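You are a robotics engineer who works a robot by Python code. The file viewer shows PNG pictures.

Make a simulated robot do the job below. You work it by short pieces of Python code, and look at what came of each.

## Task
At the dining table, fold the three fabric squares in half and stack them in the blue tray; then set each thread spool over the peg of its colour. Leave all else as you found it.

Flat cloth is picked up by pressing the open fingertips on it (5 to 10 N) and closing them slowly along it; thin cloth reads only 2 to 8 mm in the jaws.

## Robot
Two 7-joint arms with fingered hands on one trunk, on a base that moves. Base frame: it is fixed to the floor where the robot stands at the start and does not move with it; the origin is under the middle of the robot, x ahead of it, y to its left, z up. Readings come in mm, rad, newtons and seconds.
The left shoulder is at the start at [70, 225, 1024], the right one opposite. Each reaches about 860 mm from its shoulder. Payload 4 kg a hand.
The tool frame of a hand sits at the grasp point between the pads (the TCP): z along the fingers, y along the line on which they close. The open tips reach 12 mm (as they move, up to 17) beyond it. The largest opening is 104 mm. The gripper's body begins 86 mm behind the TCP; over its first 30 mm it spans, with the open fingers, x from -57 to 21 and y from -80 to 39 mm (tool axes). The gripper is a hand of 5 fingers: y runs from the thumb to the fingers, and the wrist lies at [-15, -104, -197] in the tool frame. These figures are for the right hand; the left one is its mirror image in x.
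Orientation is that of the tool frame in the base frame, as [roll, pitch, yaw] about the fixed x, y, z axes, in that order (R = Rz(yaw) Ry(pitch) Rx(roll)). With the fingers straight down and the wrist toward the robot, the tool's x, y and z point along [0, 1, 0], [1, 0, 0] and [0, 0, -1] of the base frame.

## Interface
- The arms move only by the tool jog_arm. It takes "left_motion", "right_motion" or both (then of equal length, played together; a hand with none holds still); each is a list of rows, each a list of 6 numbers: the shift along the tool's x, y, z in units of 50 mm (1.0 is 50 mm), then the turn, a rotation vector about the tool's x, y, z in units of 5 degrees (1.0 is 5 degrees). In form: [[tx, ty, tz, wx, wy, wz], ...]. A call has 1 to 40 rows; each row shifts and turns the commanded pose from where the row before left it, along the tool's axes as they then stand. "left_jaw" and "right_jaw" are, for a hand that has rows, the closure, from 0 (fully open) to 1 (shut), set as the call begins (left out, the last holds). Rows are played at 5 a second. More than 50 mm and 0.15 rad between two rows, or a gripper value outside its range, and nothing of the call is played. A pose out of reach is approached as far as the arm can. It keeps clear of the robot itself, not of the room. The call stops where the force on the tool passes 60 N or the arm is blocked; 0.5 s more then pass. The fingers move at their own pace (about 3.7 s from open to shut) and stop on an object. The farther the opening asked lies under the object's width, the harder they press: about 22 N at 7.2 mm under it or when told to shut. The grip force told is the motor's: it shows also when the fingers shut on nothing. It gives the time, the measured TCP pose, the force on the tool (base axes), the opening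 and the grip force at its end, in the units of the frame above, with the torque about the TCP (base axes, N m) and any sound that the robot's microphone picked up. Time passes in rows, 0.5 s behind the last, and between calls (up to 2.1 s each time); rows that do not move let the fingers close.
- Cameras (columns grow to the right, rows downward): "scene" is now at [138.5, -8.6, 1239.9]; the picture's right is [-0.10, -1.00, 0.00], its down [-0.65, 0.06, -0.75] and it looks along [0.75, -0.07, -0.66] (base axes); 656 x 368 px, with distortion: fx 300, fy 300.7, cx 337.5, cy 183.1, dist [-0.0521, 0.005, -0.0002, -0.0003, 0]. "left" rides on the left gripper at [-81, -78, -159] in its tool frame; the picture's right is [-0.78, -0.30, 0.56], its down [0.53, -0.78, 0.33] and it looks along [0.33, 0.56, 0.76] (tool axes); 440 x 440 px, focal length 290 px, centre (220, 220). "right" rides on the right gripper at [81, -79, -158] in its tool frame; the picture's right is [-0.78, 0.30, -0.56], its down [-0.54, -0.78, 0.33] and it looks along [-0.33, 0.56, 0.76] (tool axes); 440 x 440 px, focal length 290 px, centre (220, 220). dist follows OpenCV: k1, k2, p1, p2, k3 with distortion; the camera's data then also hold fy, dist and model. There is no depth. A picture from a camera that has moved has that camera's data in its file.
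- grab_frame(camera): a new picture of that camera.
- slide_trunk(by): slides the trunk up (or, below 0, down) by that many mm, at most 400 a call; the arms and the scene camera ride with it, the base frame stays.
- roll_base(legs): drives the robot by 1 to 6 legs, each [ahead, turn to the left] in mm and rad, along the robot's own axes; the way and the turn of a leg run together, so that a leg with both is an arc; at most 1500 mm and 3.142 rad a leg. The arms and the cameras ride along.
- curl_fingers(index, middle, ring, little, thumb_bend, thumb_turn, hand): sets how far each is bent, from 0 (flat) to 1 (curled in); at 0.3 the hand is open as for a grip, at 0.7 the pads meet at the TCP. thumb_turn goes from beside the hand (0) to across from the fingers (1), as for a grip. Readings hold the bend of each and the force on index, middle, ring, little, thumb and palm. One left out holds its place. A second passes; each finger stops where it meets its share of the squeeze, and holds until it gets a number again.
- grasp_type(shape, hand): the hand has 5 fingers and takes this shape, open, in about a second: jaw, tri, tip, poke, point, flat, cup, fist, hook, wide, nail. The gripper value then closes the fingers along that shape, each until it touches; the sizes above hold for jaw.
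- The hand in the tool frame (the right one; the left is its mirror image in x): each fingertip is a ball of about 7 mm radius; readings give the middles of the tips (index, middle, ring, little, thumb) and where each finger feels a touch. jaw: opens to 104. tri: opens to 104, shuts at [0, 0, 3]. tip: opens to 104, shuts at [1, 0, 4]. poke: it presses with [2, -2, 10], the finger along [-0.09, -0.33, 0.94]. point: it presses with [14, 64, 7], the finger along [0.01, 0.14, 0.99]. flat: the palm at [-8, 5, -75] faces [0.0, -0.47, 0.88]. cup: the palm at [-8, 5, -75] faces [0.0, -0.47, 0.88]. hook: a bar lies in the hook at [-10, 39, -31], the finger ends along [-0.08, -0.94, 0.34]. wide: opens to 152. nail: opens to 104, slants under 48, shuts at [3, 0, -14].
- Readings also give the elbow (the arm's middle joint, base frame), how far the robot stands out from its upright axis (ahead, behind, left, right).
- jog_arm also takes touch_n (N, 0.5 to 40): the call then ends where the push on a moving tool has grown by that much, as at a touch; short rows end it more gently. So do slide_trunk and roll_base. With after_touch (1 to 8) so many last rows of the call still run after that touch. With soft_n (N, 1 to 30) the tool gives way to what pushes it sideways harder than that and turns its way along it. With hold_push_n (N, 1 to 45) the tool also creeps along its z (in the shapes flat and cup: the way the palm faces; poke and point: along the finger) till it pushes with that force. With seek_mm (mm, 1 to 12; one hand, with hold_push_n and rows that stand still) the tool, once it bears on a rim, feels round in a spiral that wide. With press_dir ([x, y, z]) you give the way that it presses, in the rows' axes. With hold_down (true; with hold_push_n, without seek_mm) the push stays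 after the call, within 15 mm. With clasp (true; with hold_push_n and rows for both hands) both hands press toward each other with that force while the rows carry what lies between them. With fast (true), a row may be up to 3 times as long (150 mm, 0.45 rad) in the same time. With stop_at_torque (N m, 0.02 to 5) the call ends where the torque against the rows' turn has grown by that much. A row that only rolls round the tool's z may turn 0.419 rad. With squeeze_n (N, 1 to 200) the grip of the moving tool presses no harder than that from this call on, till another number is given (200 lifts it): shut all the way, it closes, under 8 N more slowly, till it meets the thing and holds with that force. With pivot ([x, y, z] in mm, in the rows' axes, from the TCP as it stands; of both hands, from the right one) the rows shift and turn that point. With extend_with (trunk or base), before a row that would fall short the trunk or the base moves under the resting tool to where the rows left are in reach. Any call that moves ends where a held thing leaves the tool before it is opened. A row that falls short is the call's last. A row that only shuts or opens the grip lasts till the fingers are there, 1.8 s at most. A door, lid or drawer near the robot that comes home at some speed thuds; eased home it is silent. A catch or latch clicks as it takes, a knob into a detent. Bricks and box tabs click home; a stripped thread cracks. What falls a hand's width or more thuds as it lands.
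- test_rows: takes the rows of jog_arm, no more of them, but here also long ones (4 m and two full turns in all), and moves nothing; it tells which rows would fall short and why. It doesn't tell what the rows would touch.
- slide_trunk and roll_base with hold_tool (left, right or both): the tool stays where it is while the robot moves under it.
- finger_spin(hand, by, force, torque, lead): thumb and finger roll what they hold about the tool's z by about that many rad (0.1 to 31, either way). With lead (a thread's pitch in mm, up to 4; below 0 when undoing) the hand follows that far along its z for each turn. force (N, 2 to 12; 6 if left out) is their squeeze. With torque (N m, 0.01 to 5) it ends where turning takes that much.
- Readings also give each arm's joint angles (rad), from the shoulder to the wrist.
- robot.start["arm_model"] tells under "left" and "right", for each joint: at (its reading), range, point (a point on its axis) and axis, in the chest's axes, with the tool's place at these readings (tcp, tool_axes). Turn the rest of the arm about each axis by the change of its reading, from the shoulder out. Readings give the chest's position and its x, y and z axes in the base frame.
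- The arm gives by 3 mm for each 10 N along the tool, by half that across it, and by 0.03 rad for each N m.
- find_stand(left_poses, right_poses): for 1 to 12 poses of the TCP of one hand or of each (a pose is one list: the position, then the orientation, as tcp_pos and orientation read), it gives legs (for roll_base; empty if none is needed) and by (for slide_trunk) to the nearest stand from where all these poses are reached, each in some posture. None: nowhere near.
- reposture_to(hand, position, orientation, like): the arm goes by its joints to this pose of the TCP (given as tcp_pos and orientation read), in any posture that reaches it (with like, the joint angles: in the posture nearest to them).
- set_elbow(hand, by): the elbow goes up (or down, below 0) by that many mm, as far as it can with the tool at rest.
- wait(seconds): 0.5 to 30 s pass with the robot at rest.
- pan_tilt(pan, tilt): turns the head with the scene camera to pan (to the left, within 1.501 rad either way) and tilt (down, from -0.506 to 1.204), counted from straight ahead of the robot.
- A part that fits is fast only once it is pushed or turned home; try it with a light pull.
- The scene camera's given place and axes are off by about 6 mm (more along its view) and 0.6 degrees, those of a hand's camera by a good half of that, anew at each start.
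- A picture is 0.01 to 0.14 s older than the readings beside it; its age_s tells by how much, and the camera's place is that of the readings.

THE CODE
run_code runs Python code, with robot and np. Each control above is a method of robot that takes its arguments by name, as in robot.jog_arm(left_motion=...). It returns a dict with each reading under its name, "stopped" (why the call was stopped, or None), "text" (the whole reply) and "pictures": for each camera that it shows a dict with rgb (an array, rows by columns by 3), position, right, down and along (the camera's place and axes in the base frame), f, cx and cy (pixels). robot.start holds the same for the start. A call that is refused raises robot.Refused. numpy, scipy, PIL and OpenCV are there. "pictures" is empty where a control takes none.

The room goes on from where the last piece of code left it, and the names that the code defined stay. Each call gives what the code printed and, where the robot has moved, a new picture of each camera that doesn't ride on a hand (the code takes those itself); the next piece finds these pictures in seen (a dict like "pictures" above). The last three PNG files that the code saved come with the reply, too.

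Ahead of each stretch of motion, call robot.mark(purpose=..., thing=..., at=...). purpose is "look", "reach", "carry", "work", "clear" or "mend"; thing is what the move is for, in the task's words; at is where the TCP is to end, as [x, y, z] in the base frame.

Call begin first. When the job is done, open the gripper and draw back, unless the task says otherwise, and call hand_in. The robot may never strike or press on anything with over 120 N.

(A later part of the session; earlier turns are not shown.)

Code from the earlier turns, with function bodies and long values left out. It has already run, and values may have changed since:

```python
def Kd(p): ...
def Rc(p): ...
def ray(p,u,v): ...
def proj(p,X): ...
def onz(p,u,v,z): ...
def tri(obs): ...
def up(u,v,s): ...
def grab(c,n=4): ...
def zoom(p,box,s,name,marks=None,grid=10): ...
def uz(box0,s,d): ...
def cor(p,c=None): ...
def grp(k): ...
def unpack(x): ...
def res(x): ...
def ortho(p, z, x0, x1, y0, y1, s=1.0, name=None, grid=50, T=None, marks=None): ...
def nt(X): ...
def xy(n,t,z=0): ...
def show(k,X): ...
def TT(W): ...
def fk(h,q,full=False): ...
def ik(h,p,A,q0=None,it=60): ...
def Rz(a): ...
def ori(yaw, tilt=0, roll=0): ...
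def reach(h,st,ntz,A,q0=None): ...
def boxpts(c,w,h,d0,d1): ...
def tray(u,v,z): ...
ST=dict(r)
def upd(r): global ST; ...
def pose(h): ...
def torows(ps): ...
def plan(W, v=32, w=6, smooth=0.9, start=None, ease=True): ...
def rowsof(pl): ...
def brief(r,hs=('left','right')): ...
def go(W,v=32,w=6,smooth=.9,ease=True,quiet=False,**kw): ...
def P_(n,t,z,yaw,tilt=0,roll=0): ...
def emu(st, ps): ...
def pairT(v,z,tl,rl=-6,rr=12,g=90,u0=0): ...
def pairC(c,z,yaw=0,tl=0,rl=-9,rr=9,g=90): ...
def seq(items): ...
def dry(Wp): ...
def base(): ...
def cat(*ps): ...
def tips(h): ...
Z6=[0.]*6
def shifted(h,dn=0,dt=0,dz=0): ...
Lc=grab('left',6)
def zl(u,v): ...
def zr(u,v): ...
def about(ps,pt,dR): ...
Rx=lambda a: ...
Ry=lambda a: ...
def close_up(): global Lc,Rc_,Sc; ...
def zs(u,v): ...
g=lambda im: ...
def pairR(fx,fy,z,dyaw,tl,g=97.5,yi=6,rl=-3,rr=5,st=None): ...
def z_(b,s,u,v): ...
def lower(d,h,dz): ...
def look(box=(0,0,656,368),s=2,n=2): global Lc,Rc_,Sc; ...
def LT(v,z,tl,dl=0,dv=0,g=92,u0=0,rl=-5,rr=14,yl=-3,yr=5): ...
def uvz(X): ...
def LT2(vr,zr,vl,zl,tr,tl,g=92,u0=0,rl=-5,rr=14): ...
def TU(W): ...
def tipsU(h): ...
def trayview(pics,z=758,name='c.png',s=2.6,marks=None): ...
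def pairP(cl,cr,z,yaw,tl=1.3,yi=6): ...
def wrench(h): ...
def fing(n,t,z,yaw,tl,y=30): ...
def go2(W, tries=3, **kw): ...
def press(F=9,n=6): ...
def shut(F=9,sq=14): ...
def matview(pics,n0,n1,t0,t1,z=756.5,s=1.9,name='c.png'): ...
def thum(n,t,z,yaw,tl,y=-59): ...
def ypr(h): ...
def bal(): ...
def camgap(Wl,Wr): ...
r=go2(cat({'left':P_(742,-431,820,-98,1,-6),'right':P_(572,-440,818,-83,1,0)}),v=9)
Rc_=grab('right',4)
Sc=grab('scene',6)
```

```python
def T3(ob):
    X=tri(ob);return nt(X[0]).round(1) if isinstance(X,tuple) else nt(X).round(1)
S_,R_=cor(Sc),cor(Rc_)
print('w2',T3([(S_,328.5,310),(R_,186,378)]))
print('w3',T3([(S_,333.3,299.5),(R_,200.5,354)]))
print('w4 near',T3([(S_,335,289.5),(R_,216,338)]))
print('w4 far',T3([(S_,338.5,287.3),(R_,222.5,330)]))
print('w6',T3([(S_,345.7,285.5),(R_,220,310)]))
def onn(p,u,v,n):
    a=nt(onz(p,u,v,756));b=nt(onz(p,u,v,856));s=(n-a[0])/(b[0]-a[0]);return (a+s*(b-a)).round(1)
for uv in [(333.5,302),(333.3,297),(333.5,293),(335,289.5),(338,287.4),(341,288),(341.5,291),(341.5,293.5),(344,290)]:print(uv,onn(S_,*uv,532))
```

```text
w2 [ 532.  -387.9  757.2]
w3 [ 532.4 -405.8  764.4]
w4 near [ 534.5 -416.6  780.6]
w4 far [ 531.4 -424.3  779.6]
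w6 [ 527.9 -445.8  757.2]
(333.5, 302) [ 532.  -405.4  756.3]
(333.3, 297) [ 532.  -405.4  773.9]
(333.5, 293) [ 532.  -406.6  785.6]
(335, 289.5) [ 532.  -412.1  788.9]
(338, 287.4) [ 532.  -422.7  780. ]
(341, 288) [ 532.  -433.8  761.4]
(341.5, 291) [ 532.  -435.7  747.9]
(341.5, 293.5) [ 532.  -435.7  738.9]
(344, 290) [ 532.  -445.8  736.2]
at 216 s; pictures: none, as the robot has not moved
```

```python
robot.mark(purpose='mend',thing='yellow fabric square',at=list(xy(552,-402,771).round()))
a=fing(553,-462,795,-86,-7,37);b=fing(553,-467,765.5,-86,-8,37)
print(camgap(pose('left'),a),camgap(pose('left'),b))
r=go({'right':[a]},v=5,w=2,right_jaw=1-60/104,quiet=True)
print(ST['right_gripper_width'],tips('right'))
r=go({'right':[b]},v=9,quiet=True)
r=upd(robot.jog_arm(right_motion=[Z6]*4,hold_push_n=6));brief(r,['right']);print(tips('right'))
r=go({'right':[shifted('right',0,30,0)]},v=4,hold_push_n=6);print(tips('right'))
look((295,240,380,320),10)
matview([Lc,Rc_],500,800,-580,-290,s=2.8)
```

```text
(np.float64(68.1), array([63.5, 19.2, 15.1])) (np.float64(81.3), array([63.3, 27.3, 43. ]))
58.1 [[ 559.2  -460.85  794.31]
 [ 542.16 -462.35  794.55]
 [ 526.21 -463.7   798.52]
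 [ 511.79 -469.48  809.09]
 [ 546.59 -387.35  804.8 ]]
t 220.5 stopped None chest [331.1, 59.7, 1052.5] base [327.6, 57.4, -1.007]
  right nt [ 551.2 -431.3  771.8] F [0.8, -1.5, 4.5] w 59.2 g 0.1 ff [0.1, 0.1, 0.0, 0.0, 0.0, 0.0] elb [ 242.99 -472.18  985.  ] q [1.368, -0.037, -1.611, 1.731, 0.885, -1.752, 1.913]
  > left_mean force: [-0.71, 1.45, -2.15]
  > right_mean force: [0.35, -1.82, 3.19]
  > right joints allow a turn about the tool's z of: [1.222, -3.665]
[[ 559.67 -466.77  762.61]
 [ 541.81 -467.98  763.84]
 [ 526.64 -469.15  766.78]
 [ 512.13 -474.85  777.28]
 [ 548.23 -393.23  774.14]]
t 222.9 stopped None chest [330.9, 59.4, 1052.6] base [327.6, 57.4, -1.007]
  right nt [ 550.3 -402.7  772.7] F [0.0, -5.1, 7.4] w 59.2 g 0.0 ff [0.1, 0.0, 0.0, 0.0, 0.0, 0.1] elb [ 254.32 -466.37  980.  ] q [1.351, -0.073, -1.614, 1.782, 0.878, -1.815, 1.983]
  > right joints allow a turn about the tool's z of: [1.222, -3.84]
[[ 558.66 -438.31  763.75]
 [ 541.32 -439.88  762.24]
 [ 525.62 -440.57  767.99]
 [ 511.11 -446.14  778.55]
 [ 547.46 -364.66  774.77]]
at 223 s; pictures: scene, b.png, a.png, c.png
```

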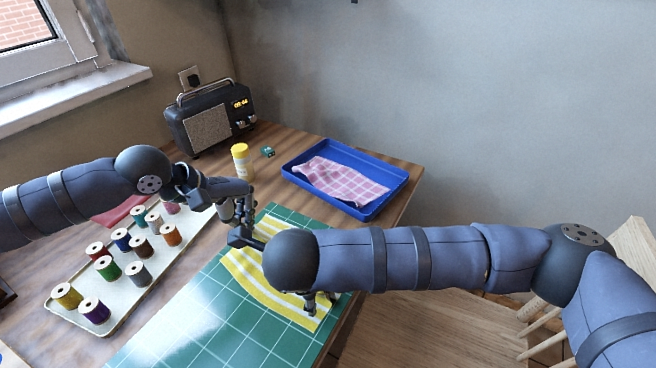

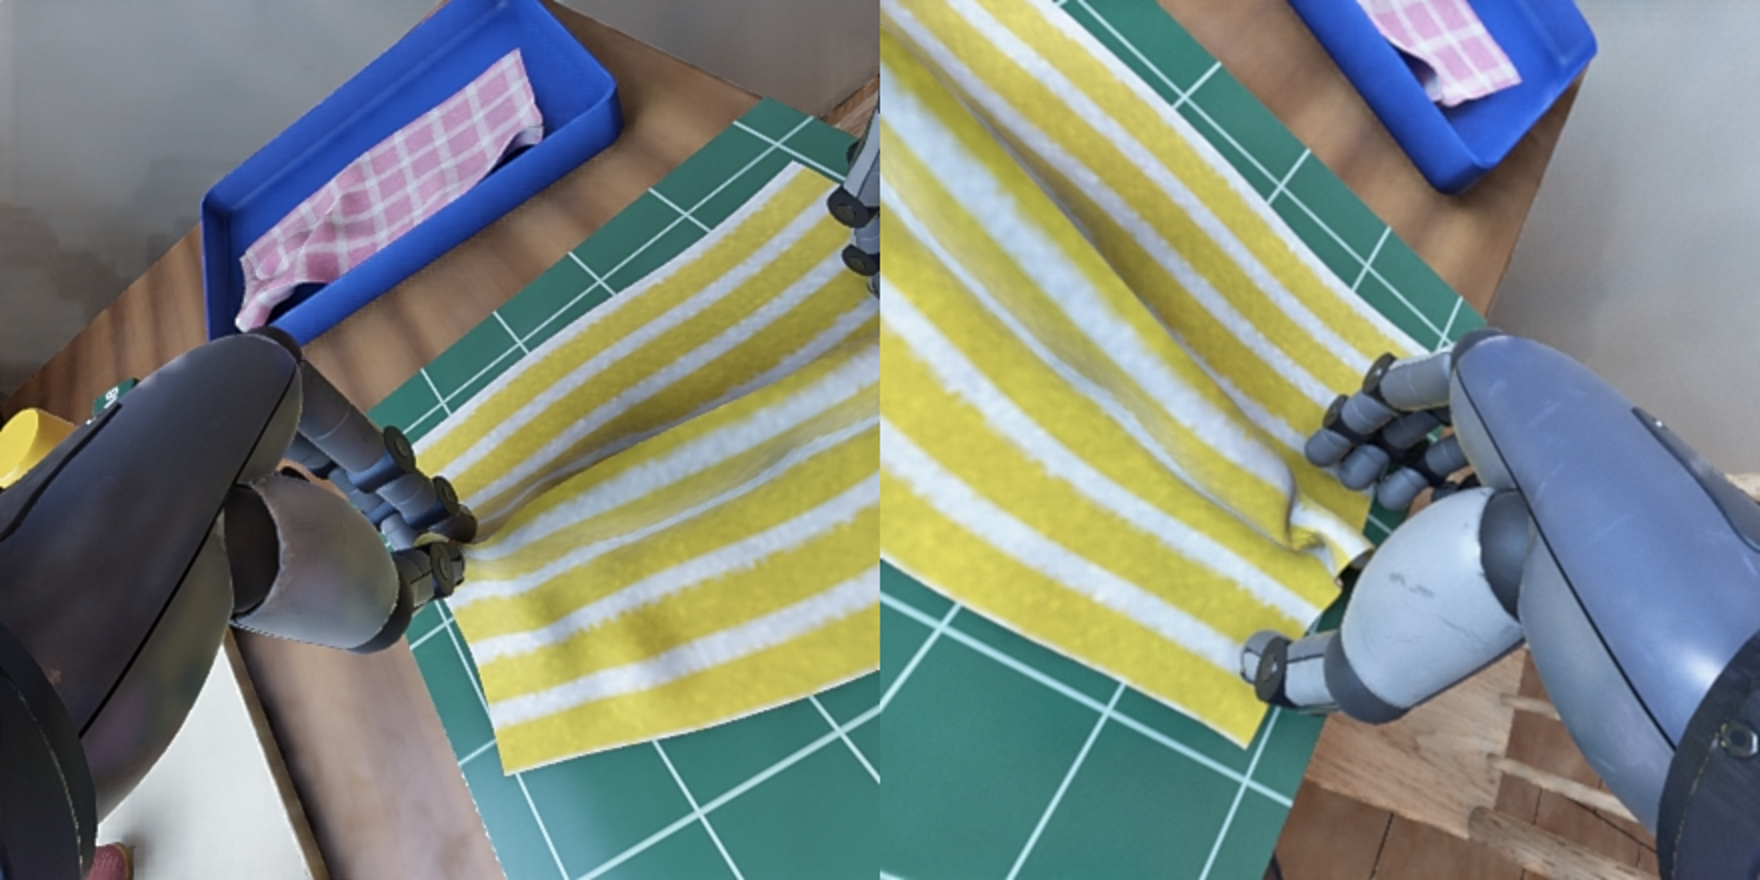

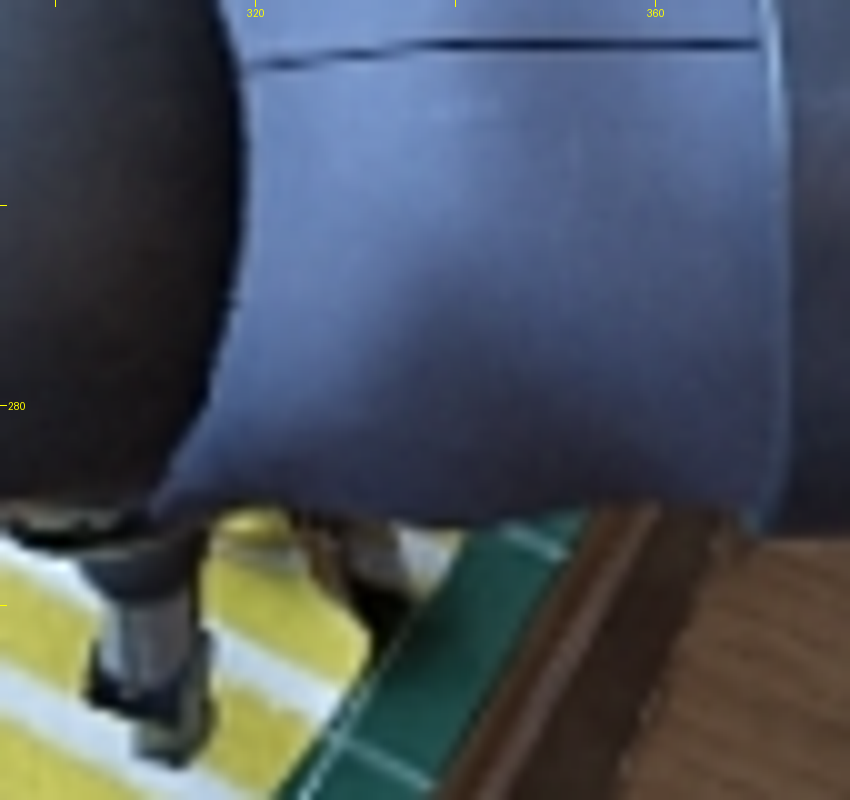

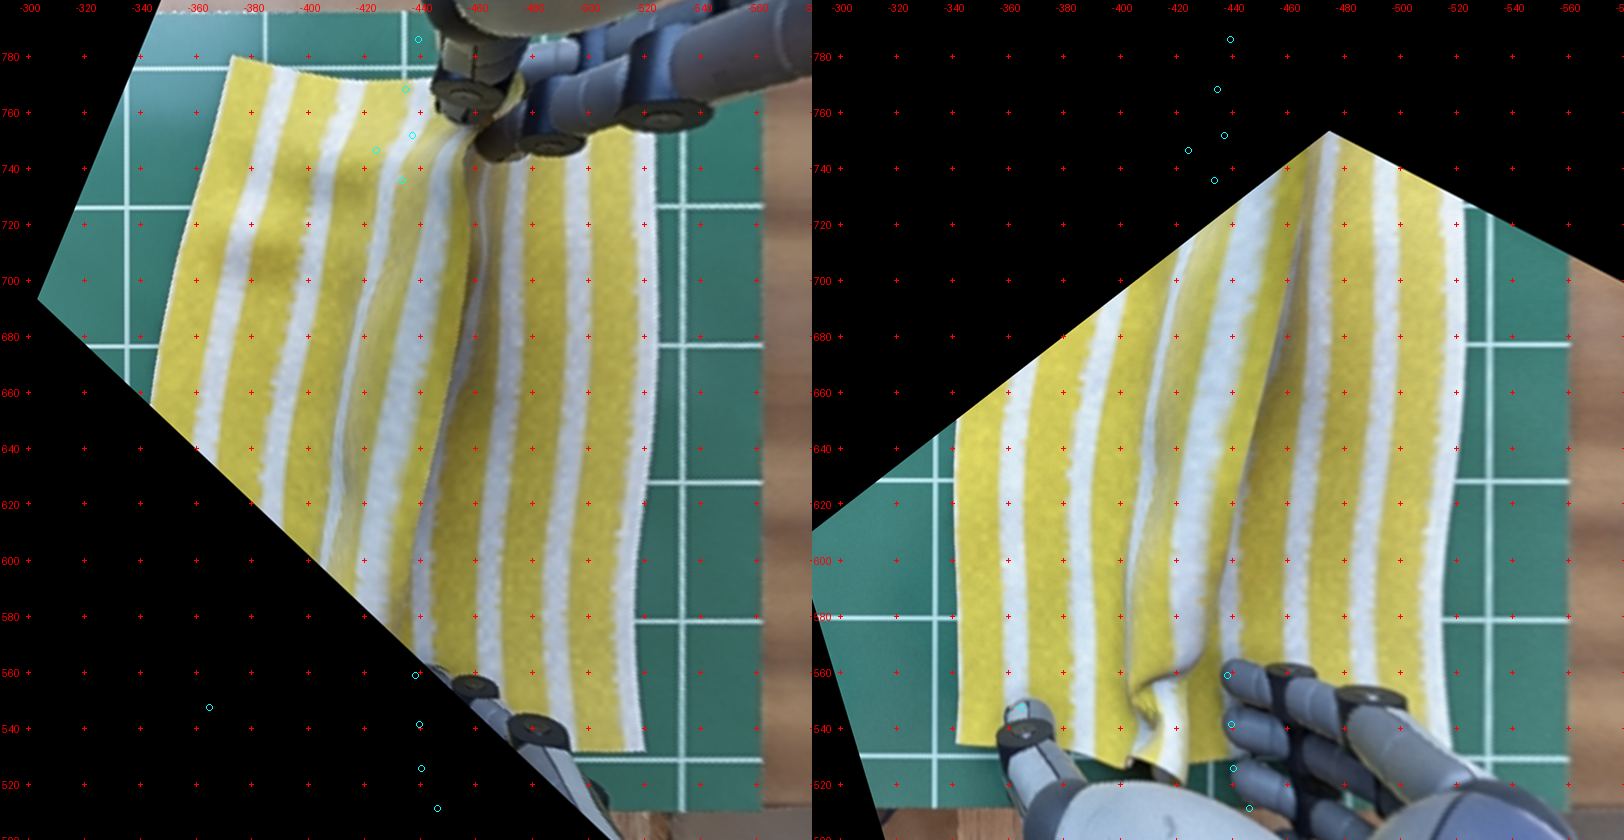

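```python
robot.mark(purpose='reach',thing='yellow fabric square',at=list(xy(574,-418,779).round()))
r=go2({'right':[shifted('right',3,-1,9),P_(574,-406,784,-84,0,0)]},v=7,w=3);brief(r,['right']);print(tips('right'),ypr('right'))
look((295,240,380,320),10)
matview([Lc,Rc_],500,800,-580,-290,s=2.8)
```

```text
t 224.6 stopped None chest [331.4, 59.6, 1052.5] base [327.6, 57.4, -1.007]
  right nt [ 574.4 -404.   780.2] F [-1.9, -0.5, -0.4] w 59.2 g 0.1 ff [0.0, 0.0, 0.1, 0.0, 0.0, 0.0] elb [ 279.21 -457.58  991.  ] q [1.382, -0.155, -1.656, 1.735, 0.808, -1.824, 1.972]
  > right joints allow a turn about the tool's z of: [0.698, -3.491]
[[ 584.53 -439.92  775.29]
 [ 567.07 -442.12  775.98]
 [ 551.62 -443.24  779.76]
 [ 537.34 -448.28  790.88]
 [ 569.84 -366.11  778.  ]] (np.float64(-83.84), np.float64(-0.89), np.float64(-0.29))
at 225 s; pictures: scene, b.png, a.png, c.png
```

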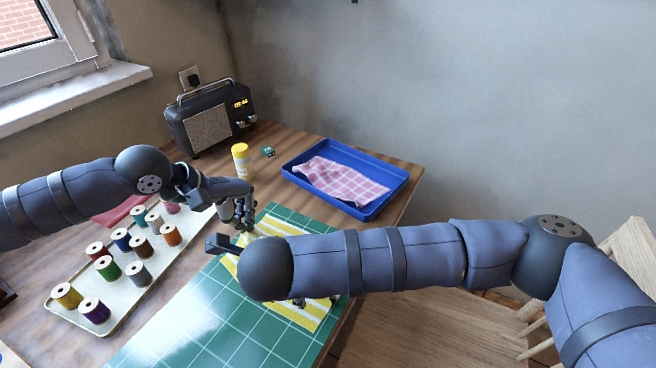

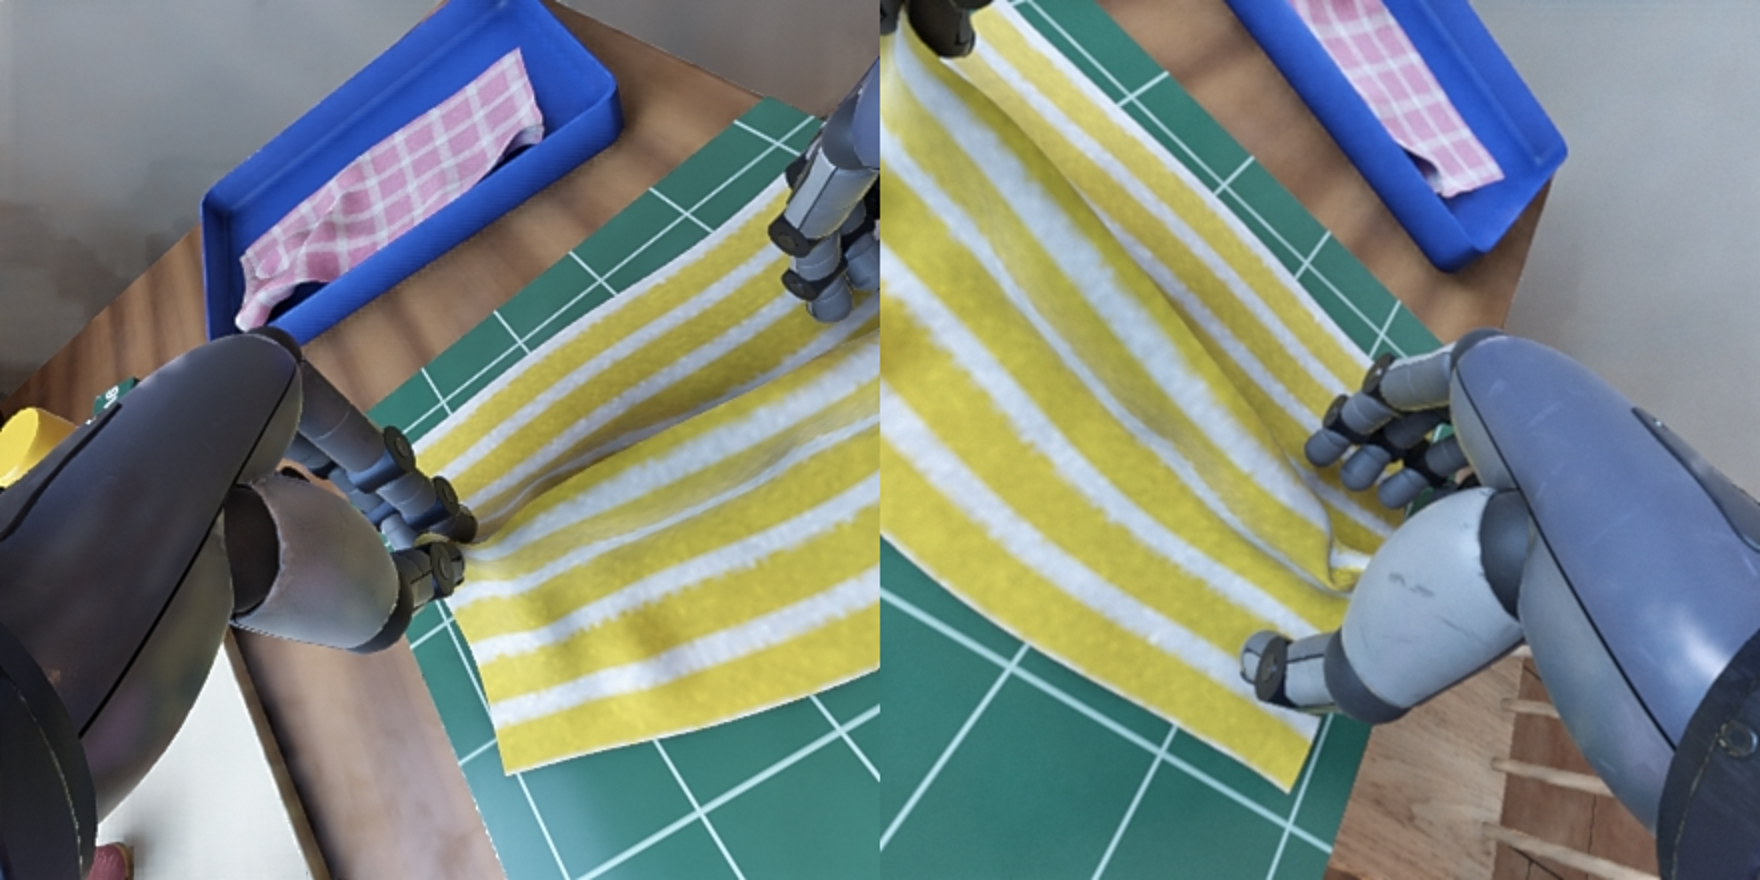

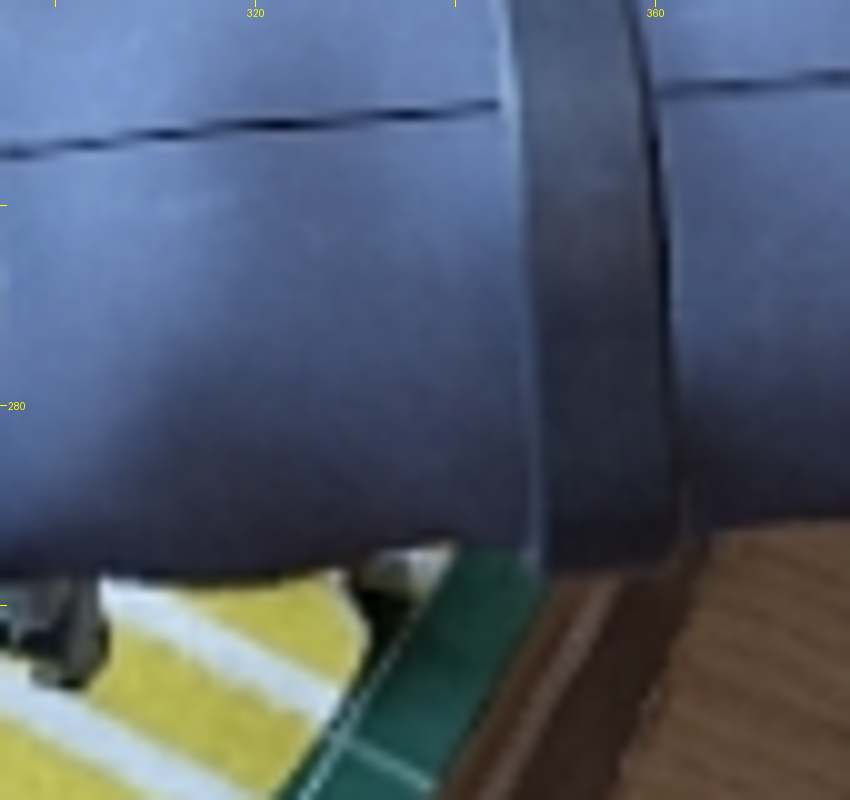

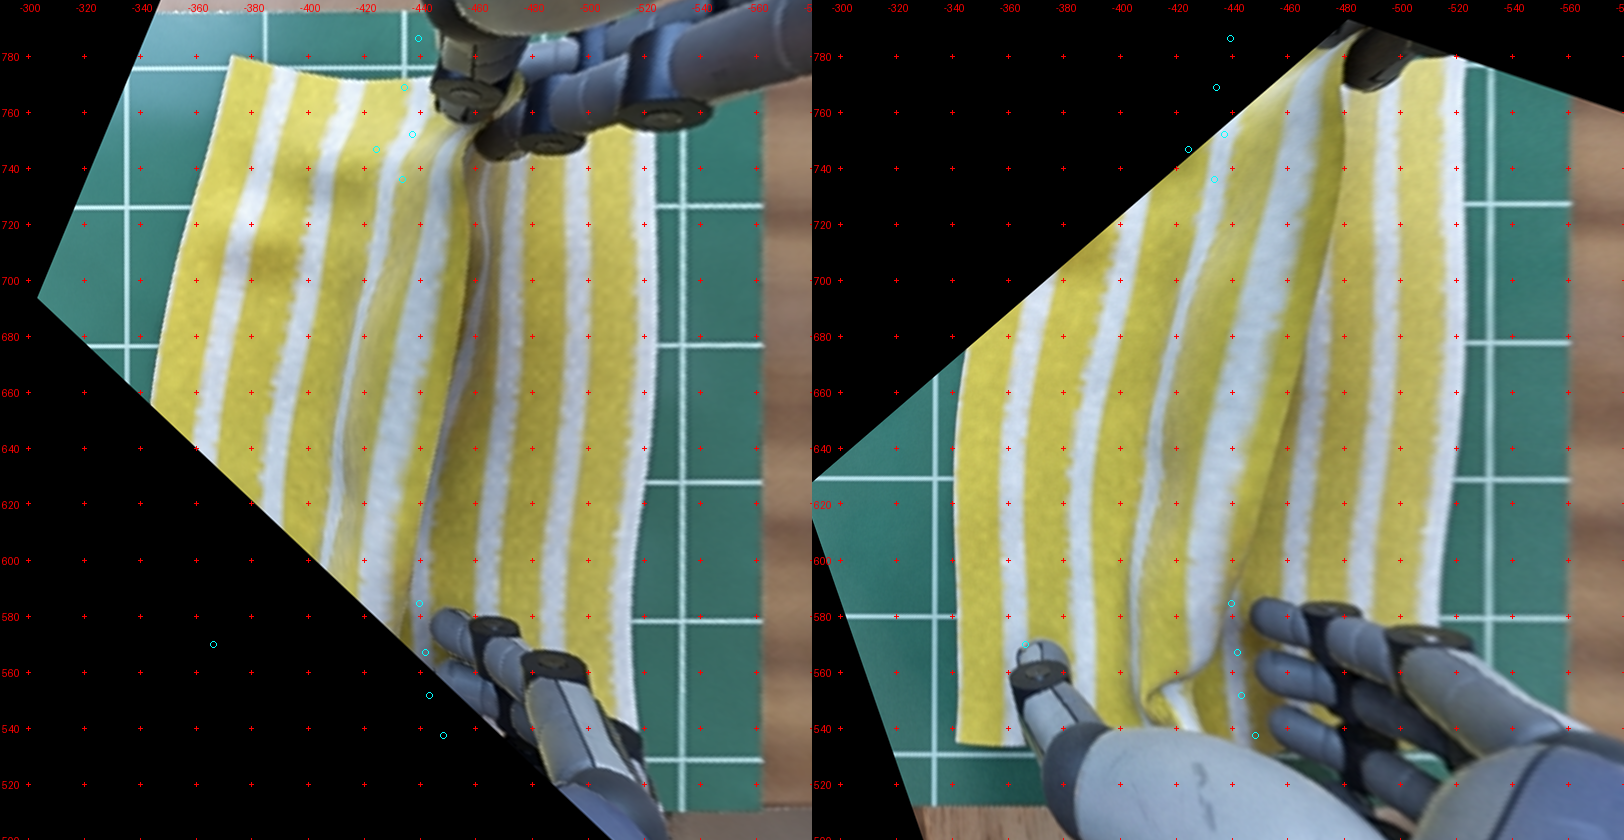

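```python
rw=rowsof(plan({'right':[P_(576,-419,775.5,-84,0,0)]},3,3))['right_motion']
r=upd(robot.jog_arm(right_motion=rw+[Z6]*6,right_jaw=1,squeeze_n=14));brief(r)
if r['stopped']: r=upd(robot.jog_arm(right_motion=[Z6]*5,right_jaw=1));brief(r)
print(ST['left_fingertips'],ST['right_fingertips'])
look((150,160,420,340),4)
```

```text
t 227.9 stopped None chest [331.3, 59.6, 1052.5] base [327.6, 57.4, -1.007]
  left nt [ 742.3 -431.4  819.6] F [-1.5, 1.6, -1.3] w 0.0 g 22.1 ff [0.0, 0.0, 0.1, 0.0, 0.0, 0.1] elb [ 896.93  -36.62 1018.  ] q [0.881, 1.41, -0.956, 2.096, 1.344, -0.897, 0.335]
  right nt [ 575.9 -418.3  776.1] F [-0.3, 0.0, 1.1] w 0.0 g 13.9 ff [0.1, 0.0, 0.1, 0.0, 0.0, 0.0] elb [ 274.18 -460.16  990.  ] q [1.382, -0.14, -1.667, 1.716, 0.782, -1.792, 1.951]
  > left_mean force: [-1.41, 1.7, -1.26]
  > right_mean force: [-0.38, -0.13, 0.81]
  > right joints allow a turn about the tool's z of: [0.698, -3.491]
[[-5.8, 3.0, 4.2], [10.7, 4.4, 3.1], [26.6, -0.7, 0.5], [43.7, 1.8, -11.7], [3.3, -7.7, 1.6]] [[6.6, 4.4, 4.6], [-11.4, 3.5, 4.3], [-27.8, -0.8, 0.8], [-41.8, 2.0, -11.8], [-1.5, -6.3, 3.5]]
at 228 s; pictures: scene, b.png, a.png
```

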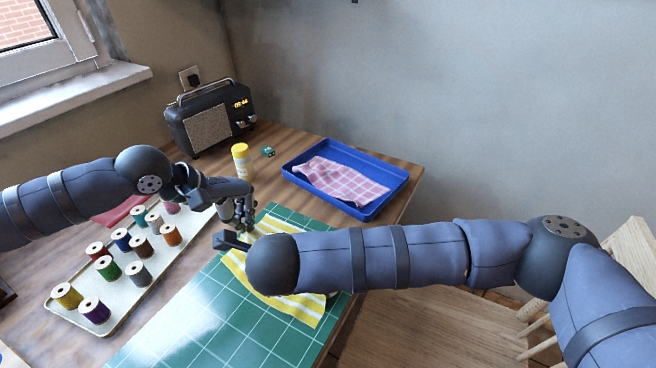

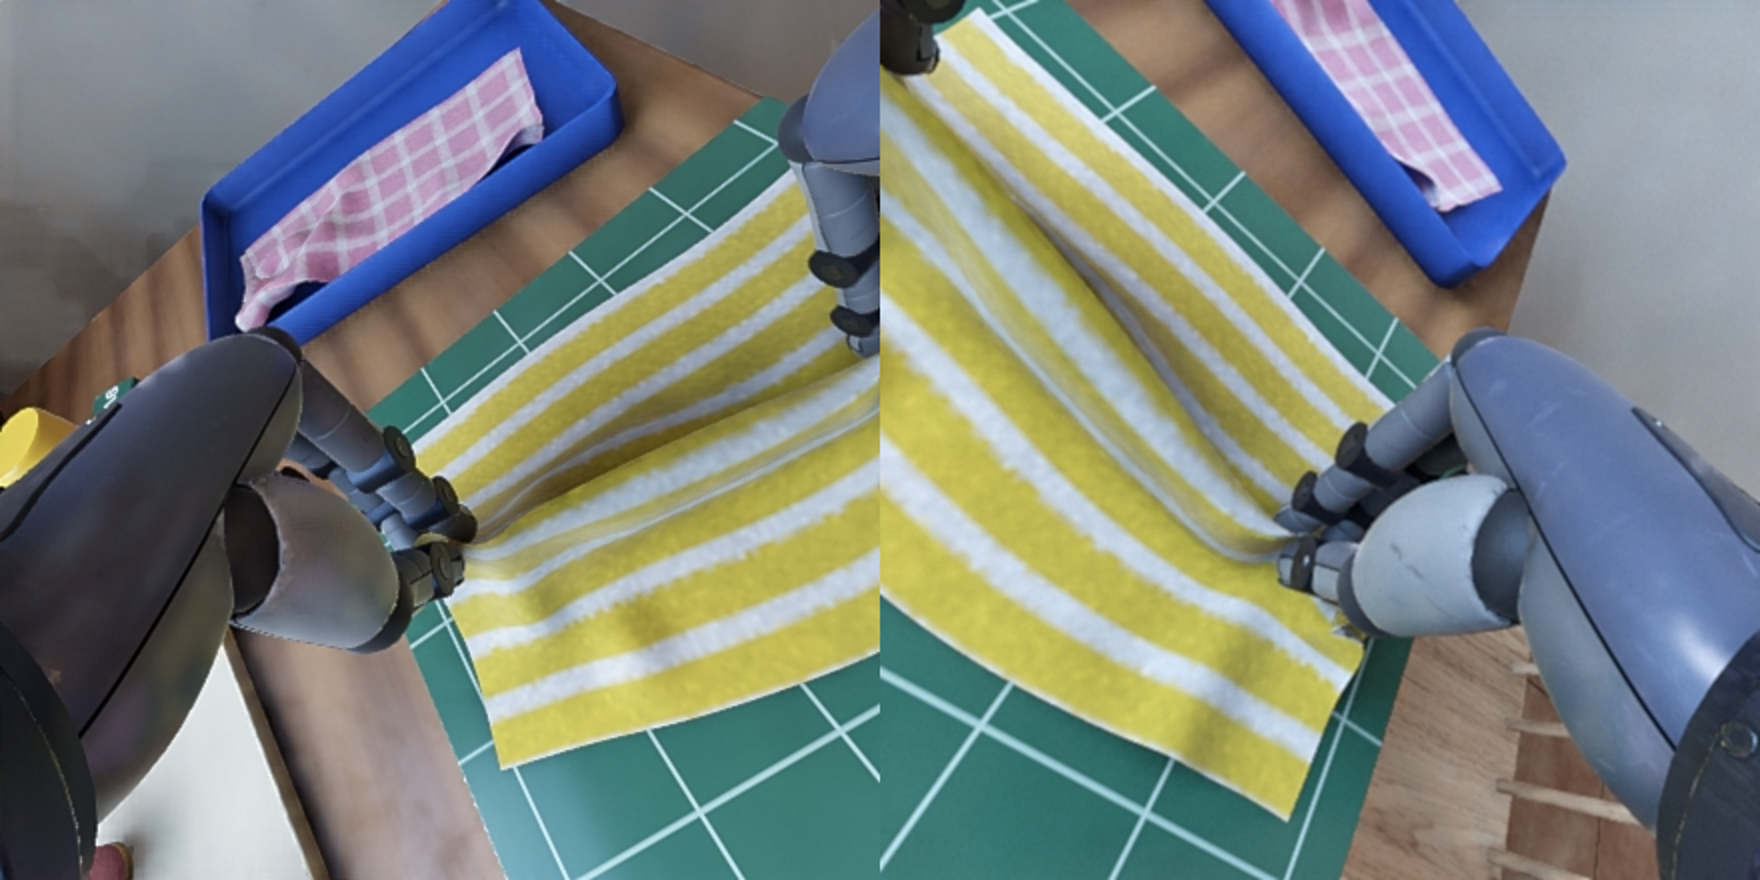

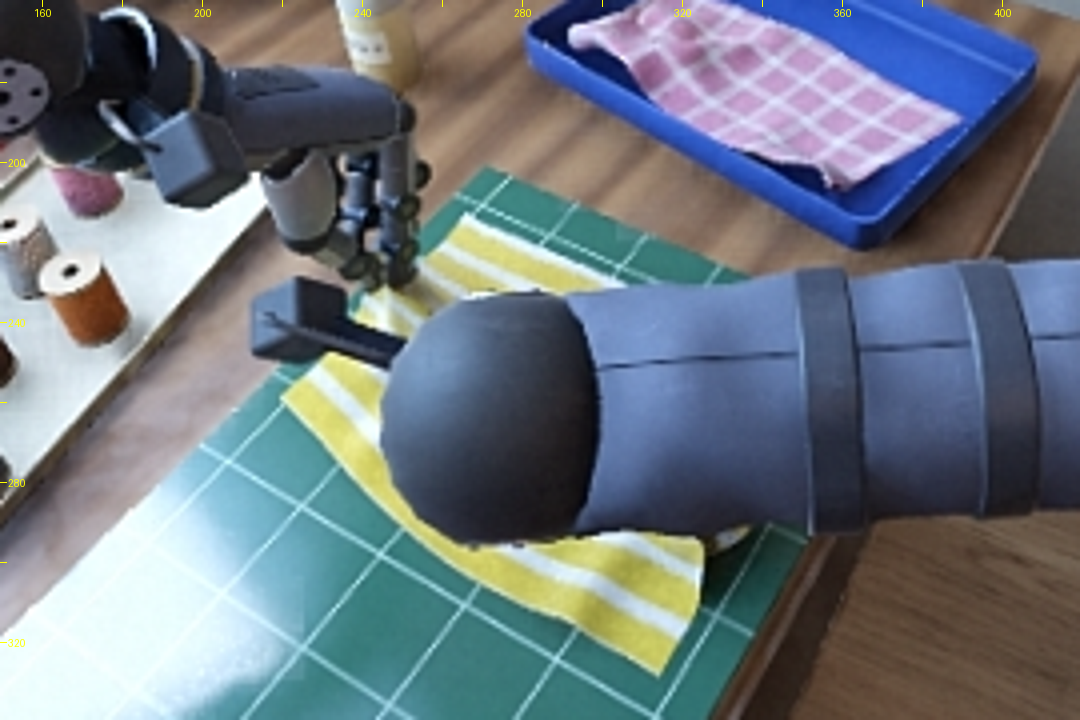

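```python
robot.mark(purpose='carry',thing='yellow fabric square',at=list(xy(573,-450,915).round()))
W=cat({'left':P_(742,-432,832,-97,2,-6),'right':P_(573,-428,826,-85,2,4)},{'left':P_(743,-445,915,-96,8,-5),'right':P_(573,-440,915,-86,8,11)})
dry(W);print([camgap(a,b) for a,b in zip(W['left'],W['right'])])
r=go2(W,v=[10,16],w=3);brief(r)
print(ST['left_fingertips'],ST['right_fingertips'])
look((150,120,420,340),4)
```

```text
['every row is in reach']
[(np.float64(54.5), array([53.6, -3.5,  9.4])), (np.float64(72.1), array([71.9, -3.5, -4.9]))]
t 231.2 stopped None chest [331.1, 59.5, 1051.2] base [327.6, 57.4, -1.007]
  left nt [ 742.7 -445.1  914.4] F [0.3, 2.0, -0.8] w 0.0 g 21.3 ff [0.0, 0.0, 0.0, 0.0, 0.0, 0.0] elb [ 897.54  -34.72 1030.  ] q [1.014, 1.428, -0.826, 2.14, 1.408, -1.011, 0.398]
  right nt [ 571.9 -440.1  913.8] F [2.2, 1.6, -1.5] w 0.0 g 14.4 ff [0.0, 0.0, 0.0, 0.0, 0.0, 0.0] elb [ 244.59 -473.75 1107.  ] q [1.744, -0.04, -1.581, 1.892, 0.962, -1.749, 2.114]
  > left joints allow a turn about the tool's z of: [3.316, -2.443]
  > right joints allow a turn about the tool's z of: [1.047, -4.712]
[[-5.8, 3.0, 4.2], [10.7, 4.4, 3.1], [26.6, -0.7, 0.5], [43.7, 1.8, -11.7], [3.3, -7.7, 1.6]] [[6.0, 4.7, 4.7], [-11.4, 3.5, 4.3], [-27.8, -0.8, 0.8], [-41.8, 2.0, -11.8], [-1.4, -5.8, 4.5]]
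at 232 s; pictures: scene, b.png, a.png
```

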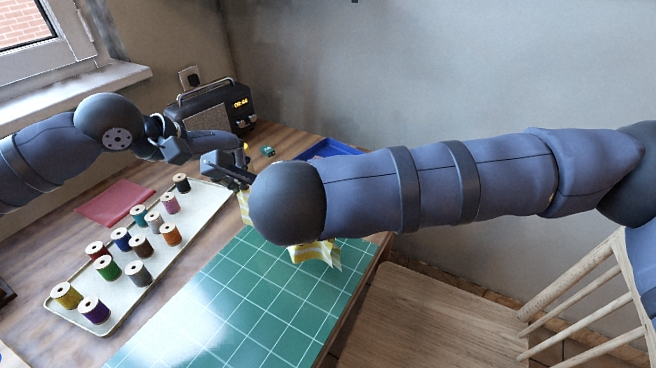

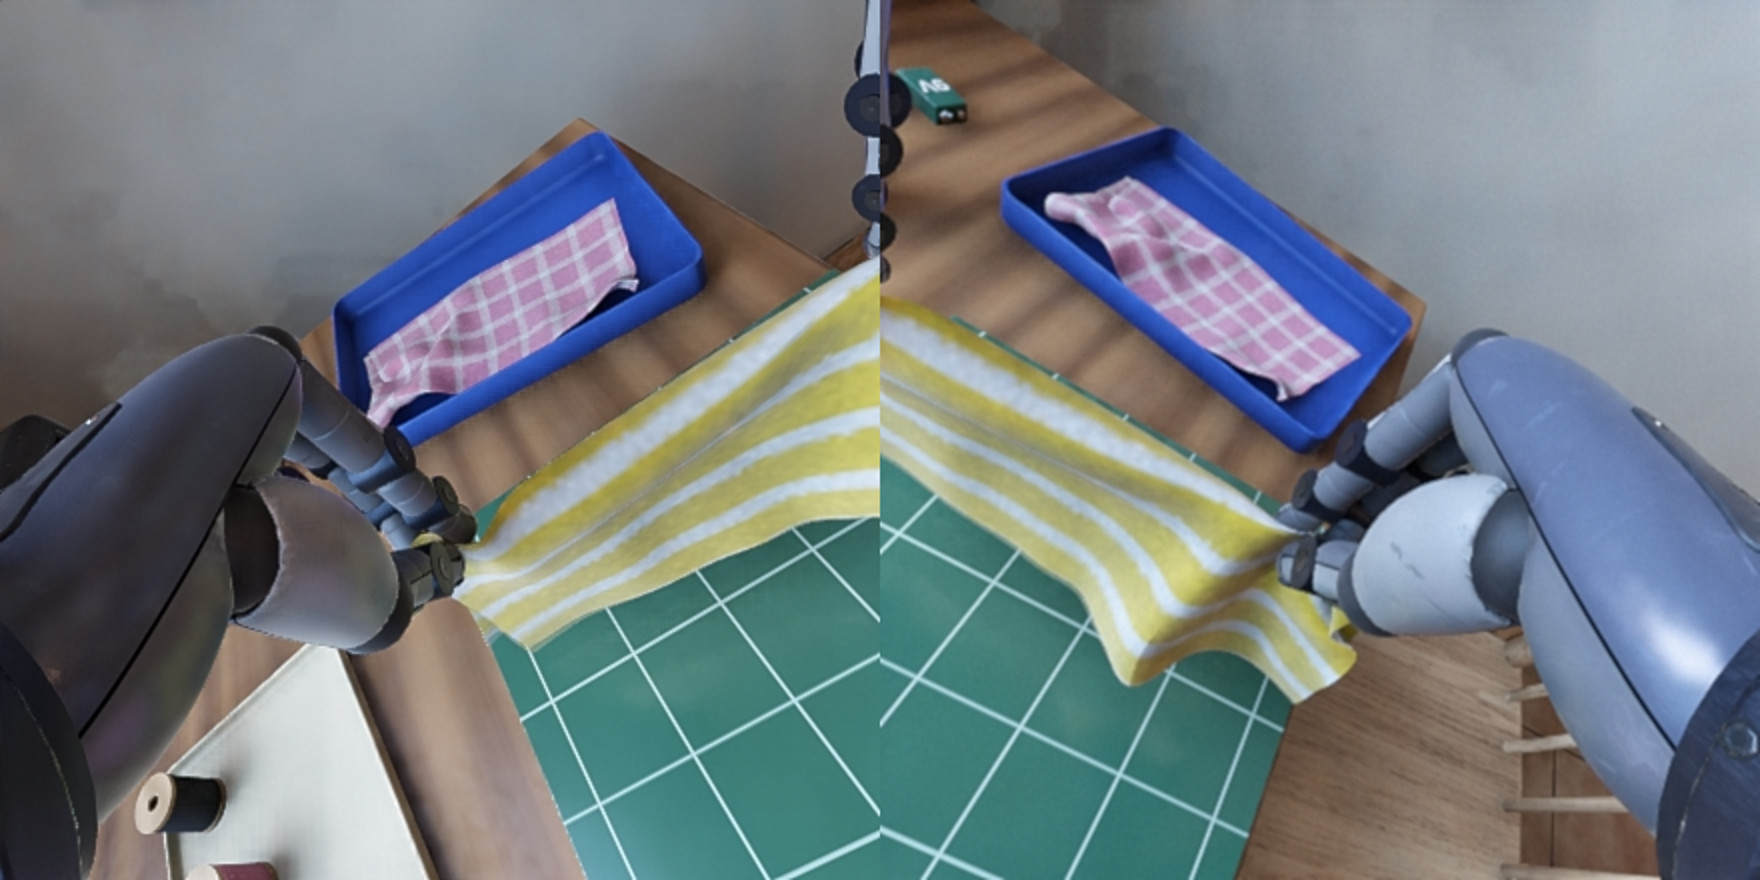

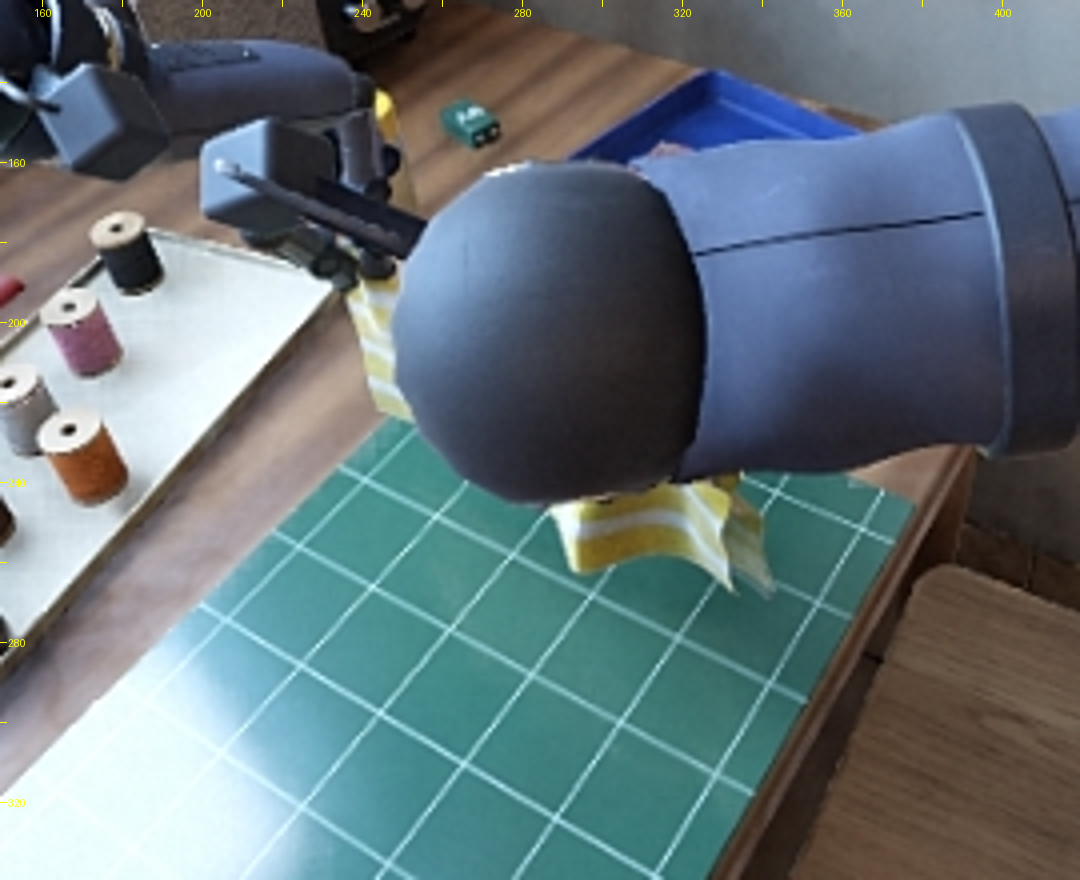

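```python
def layW(rr,rl,g=87,u0=8,way=[(20,945,20),(-52,912,28),(-52,885,27),(-36,868,24),(-8,843,20),(20,814,16),(44,786,11)]):
    return cat(*[LT2(v,z,v,z,tl,tl,g,u0,rl,rr) for v,z,tl in way])
for rr,rl in[(14,-5),(8,-5),(3,-7),(0,-8)]:
    W=layW(rr,rl);print(rr,rl,camgap(W['left'][2],W['right'][2]));dry(W)
trayview([Lc,Rc_],762)
```

```text
14 -5 (np.float64(87.9), array([ 85.5, -19.5,  -6.2]))
    ['every row is in reach']
8 -5 (np.float64(69.7), array([ 67.9, -15.5,  -1.6]))
    ['every row is in reach']
3 -7 (np.float64(61.1), array([ 59.7, -12. ,   5.5]))
    ['every row is in reach']
0 -8 (np.float64(56.2), array([54.5, -9.6, 10. ]))
    ['every row is in reach']
at 232 s; pictures: scene, c.png
```

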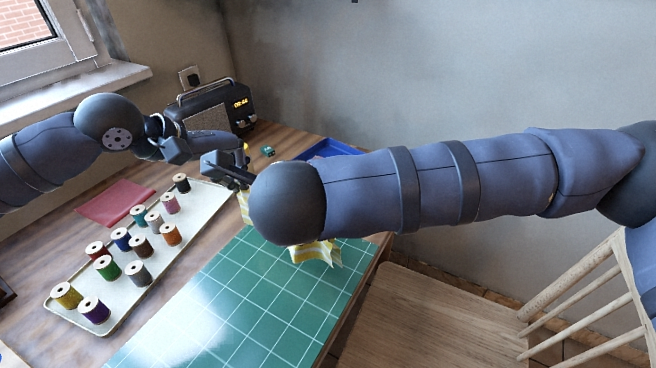

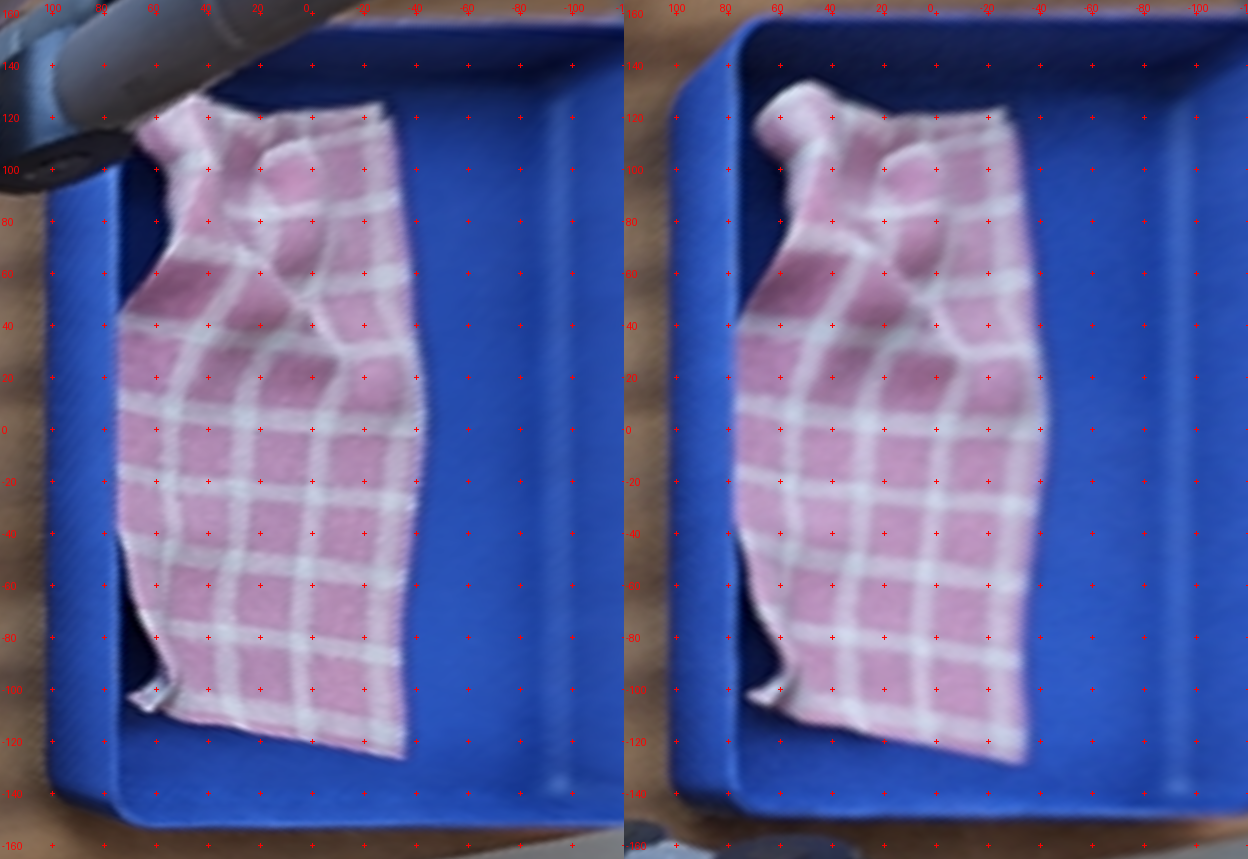

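```python
robot.mark(purpose='carry',thing='yellow fabric square',at=list(xy(*tray(-79,44,786)).round()))
W=layW(0,-7,87.5,8,[(130,938,14),(20,935,22),(-52,905,27)])
print([camgap(a,b) for a,b in zip(W['left'],W['right'])])
r=go2(W,v=[24,22,14],w=3);brief(r)
print(ST['left_fingertips'],ST['right_fingertips'])
look((220,80,460,260),4)
```

```text
[(np.float64(50.4), array([ 48.3, -11. ,   9.6])), (np.float64(52.8), array([ 51. , -10.1,   9.4])), (np.float64(54.1), array([52.5, -9.6,  9.1]))]
t 237.1 stopped None chest [331.3, 59.4, 1052.2] base [327.6, 57.4, -1.007]
  left nt [ 769.7 -796.5  904.8] F [-0.6, 1.8, -0.5] w 0.0 g 22.4 ff [0.1, 0.0, 0.0, 0.0, 0.0, 0.0] elb [ 734.98 -340.62 1015.  ] q [1.405, 0.319, -0.707, 0.346, 1.602, -0.852, -0.852]
  right nt [ 596.5 -765.2  907.6] F [0.1, 0.9, -1.7] w 0.0 g 13.7 ff [0.1, 0.0, 0.0, 0.1, 0.0, 0.0] elb [ 323.59 -437.2  1051.  ] q [1.573, -0.309, -1.67, 0.599, 0.541, -1.257, 1.484]
  > left joints allow a turn about the tool's z of: [0.0, 0.0]
  > right joints allow a turn about the tool's z of: [0.0, -1.571]
[[-5.8, 3.0, 4.2], [10.7, 4.4, 3.1], [26.6, -0.7, 0.5], [43.7, 1.8, -11.7], [3.3, -7.7, 1.6]] [[6.0, 4.7, 4.7], [-11.4, 3.5, 4.3], [-27.8, -0.8, 0.8], [-41.8, 2.0, -11.8], [-1.4, -5.8, 4.5]]
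at 238 s; pictures: scene, b.png, a.png
```

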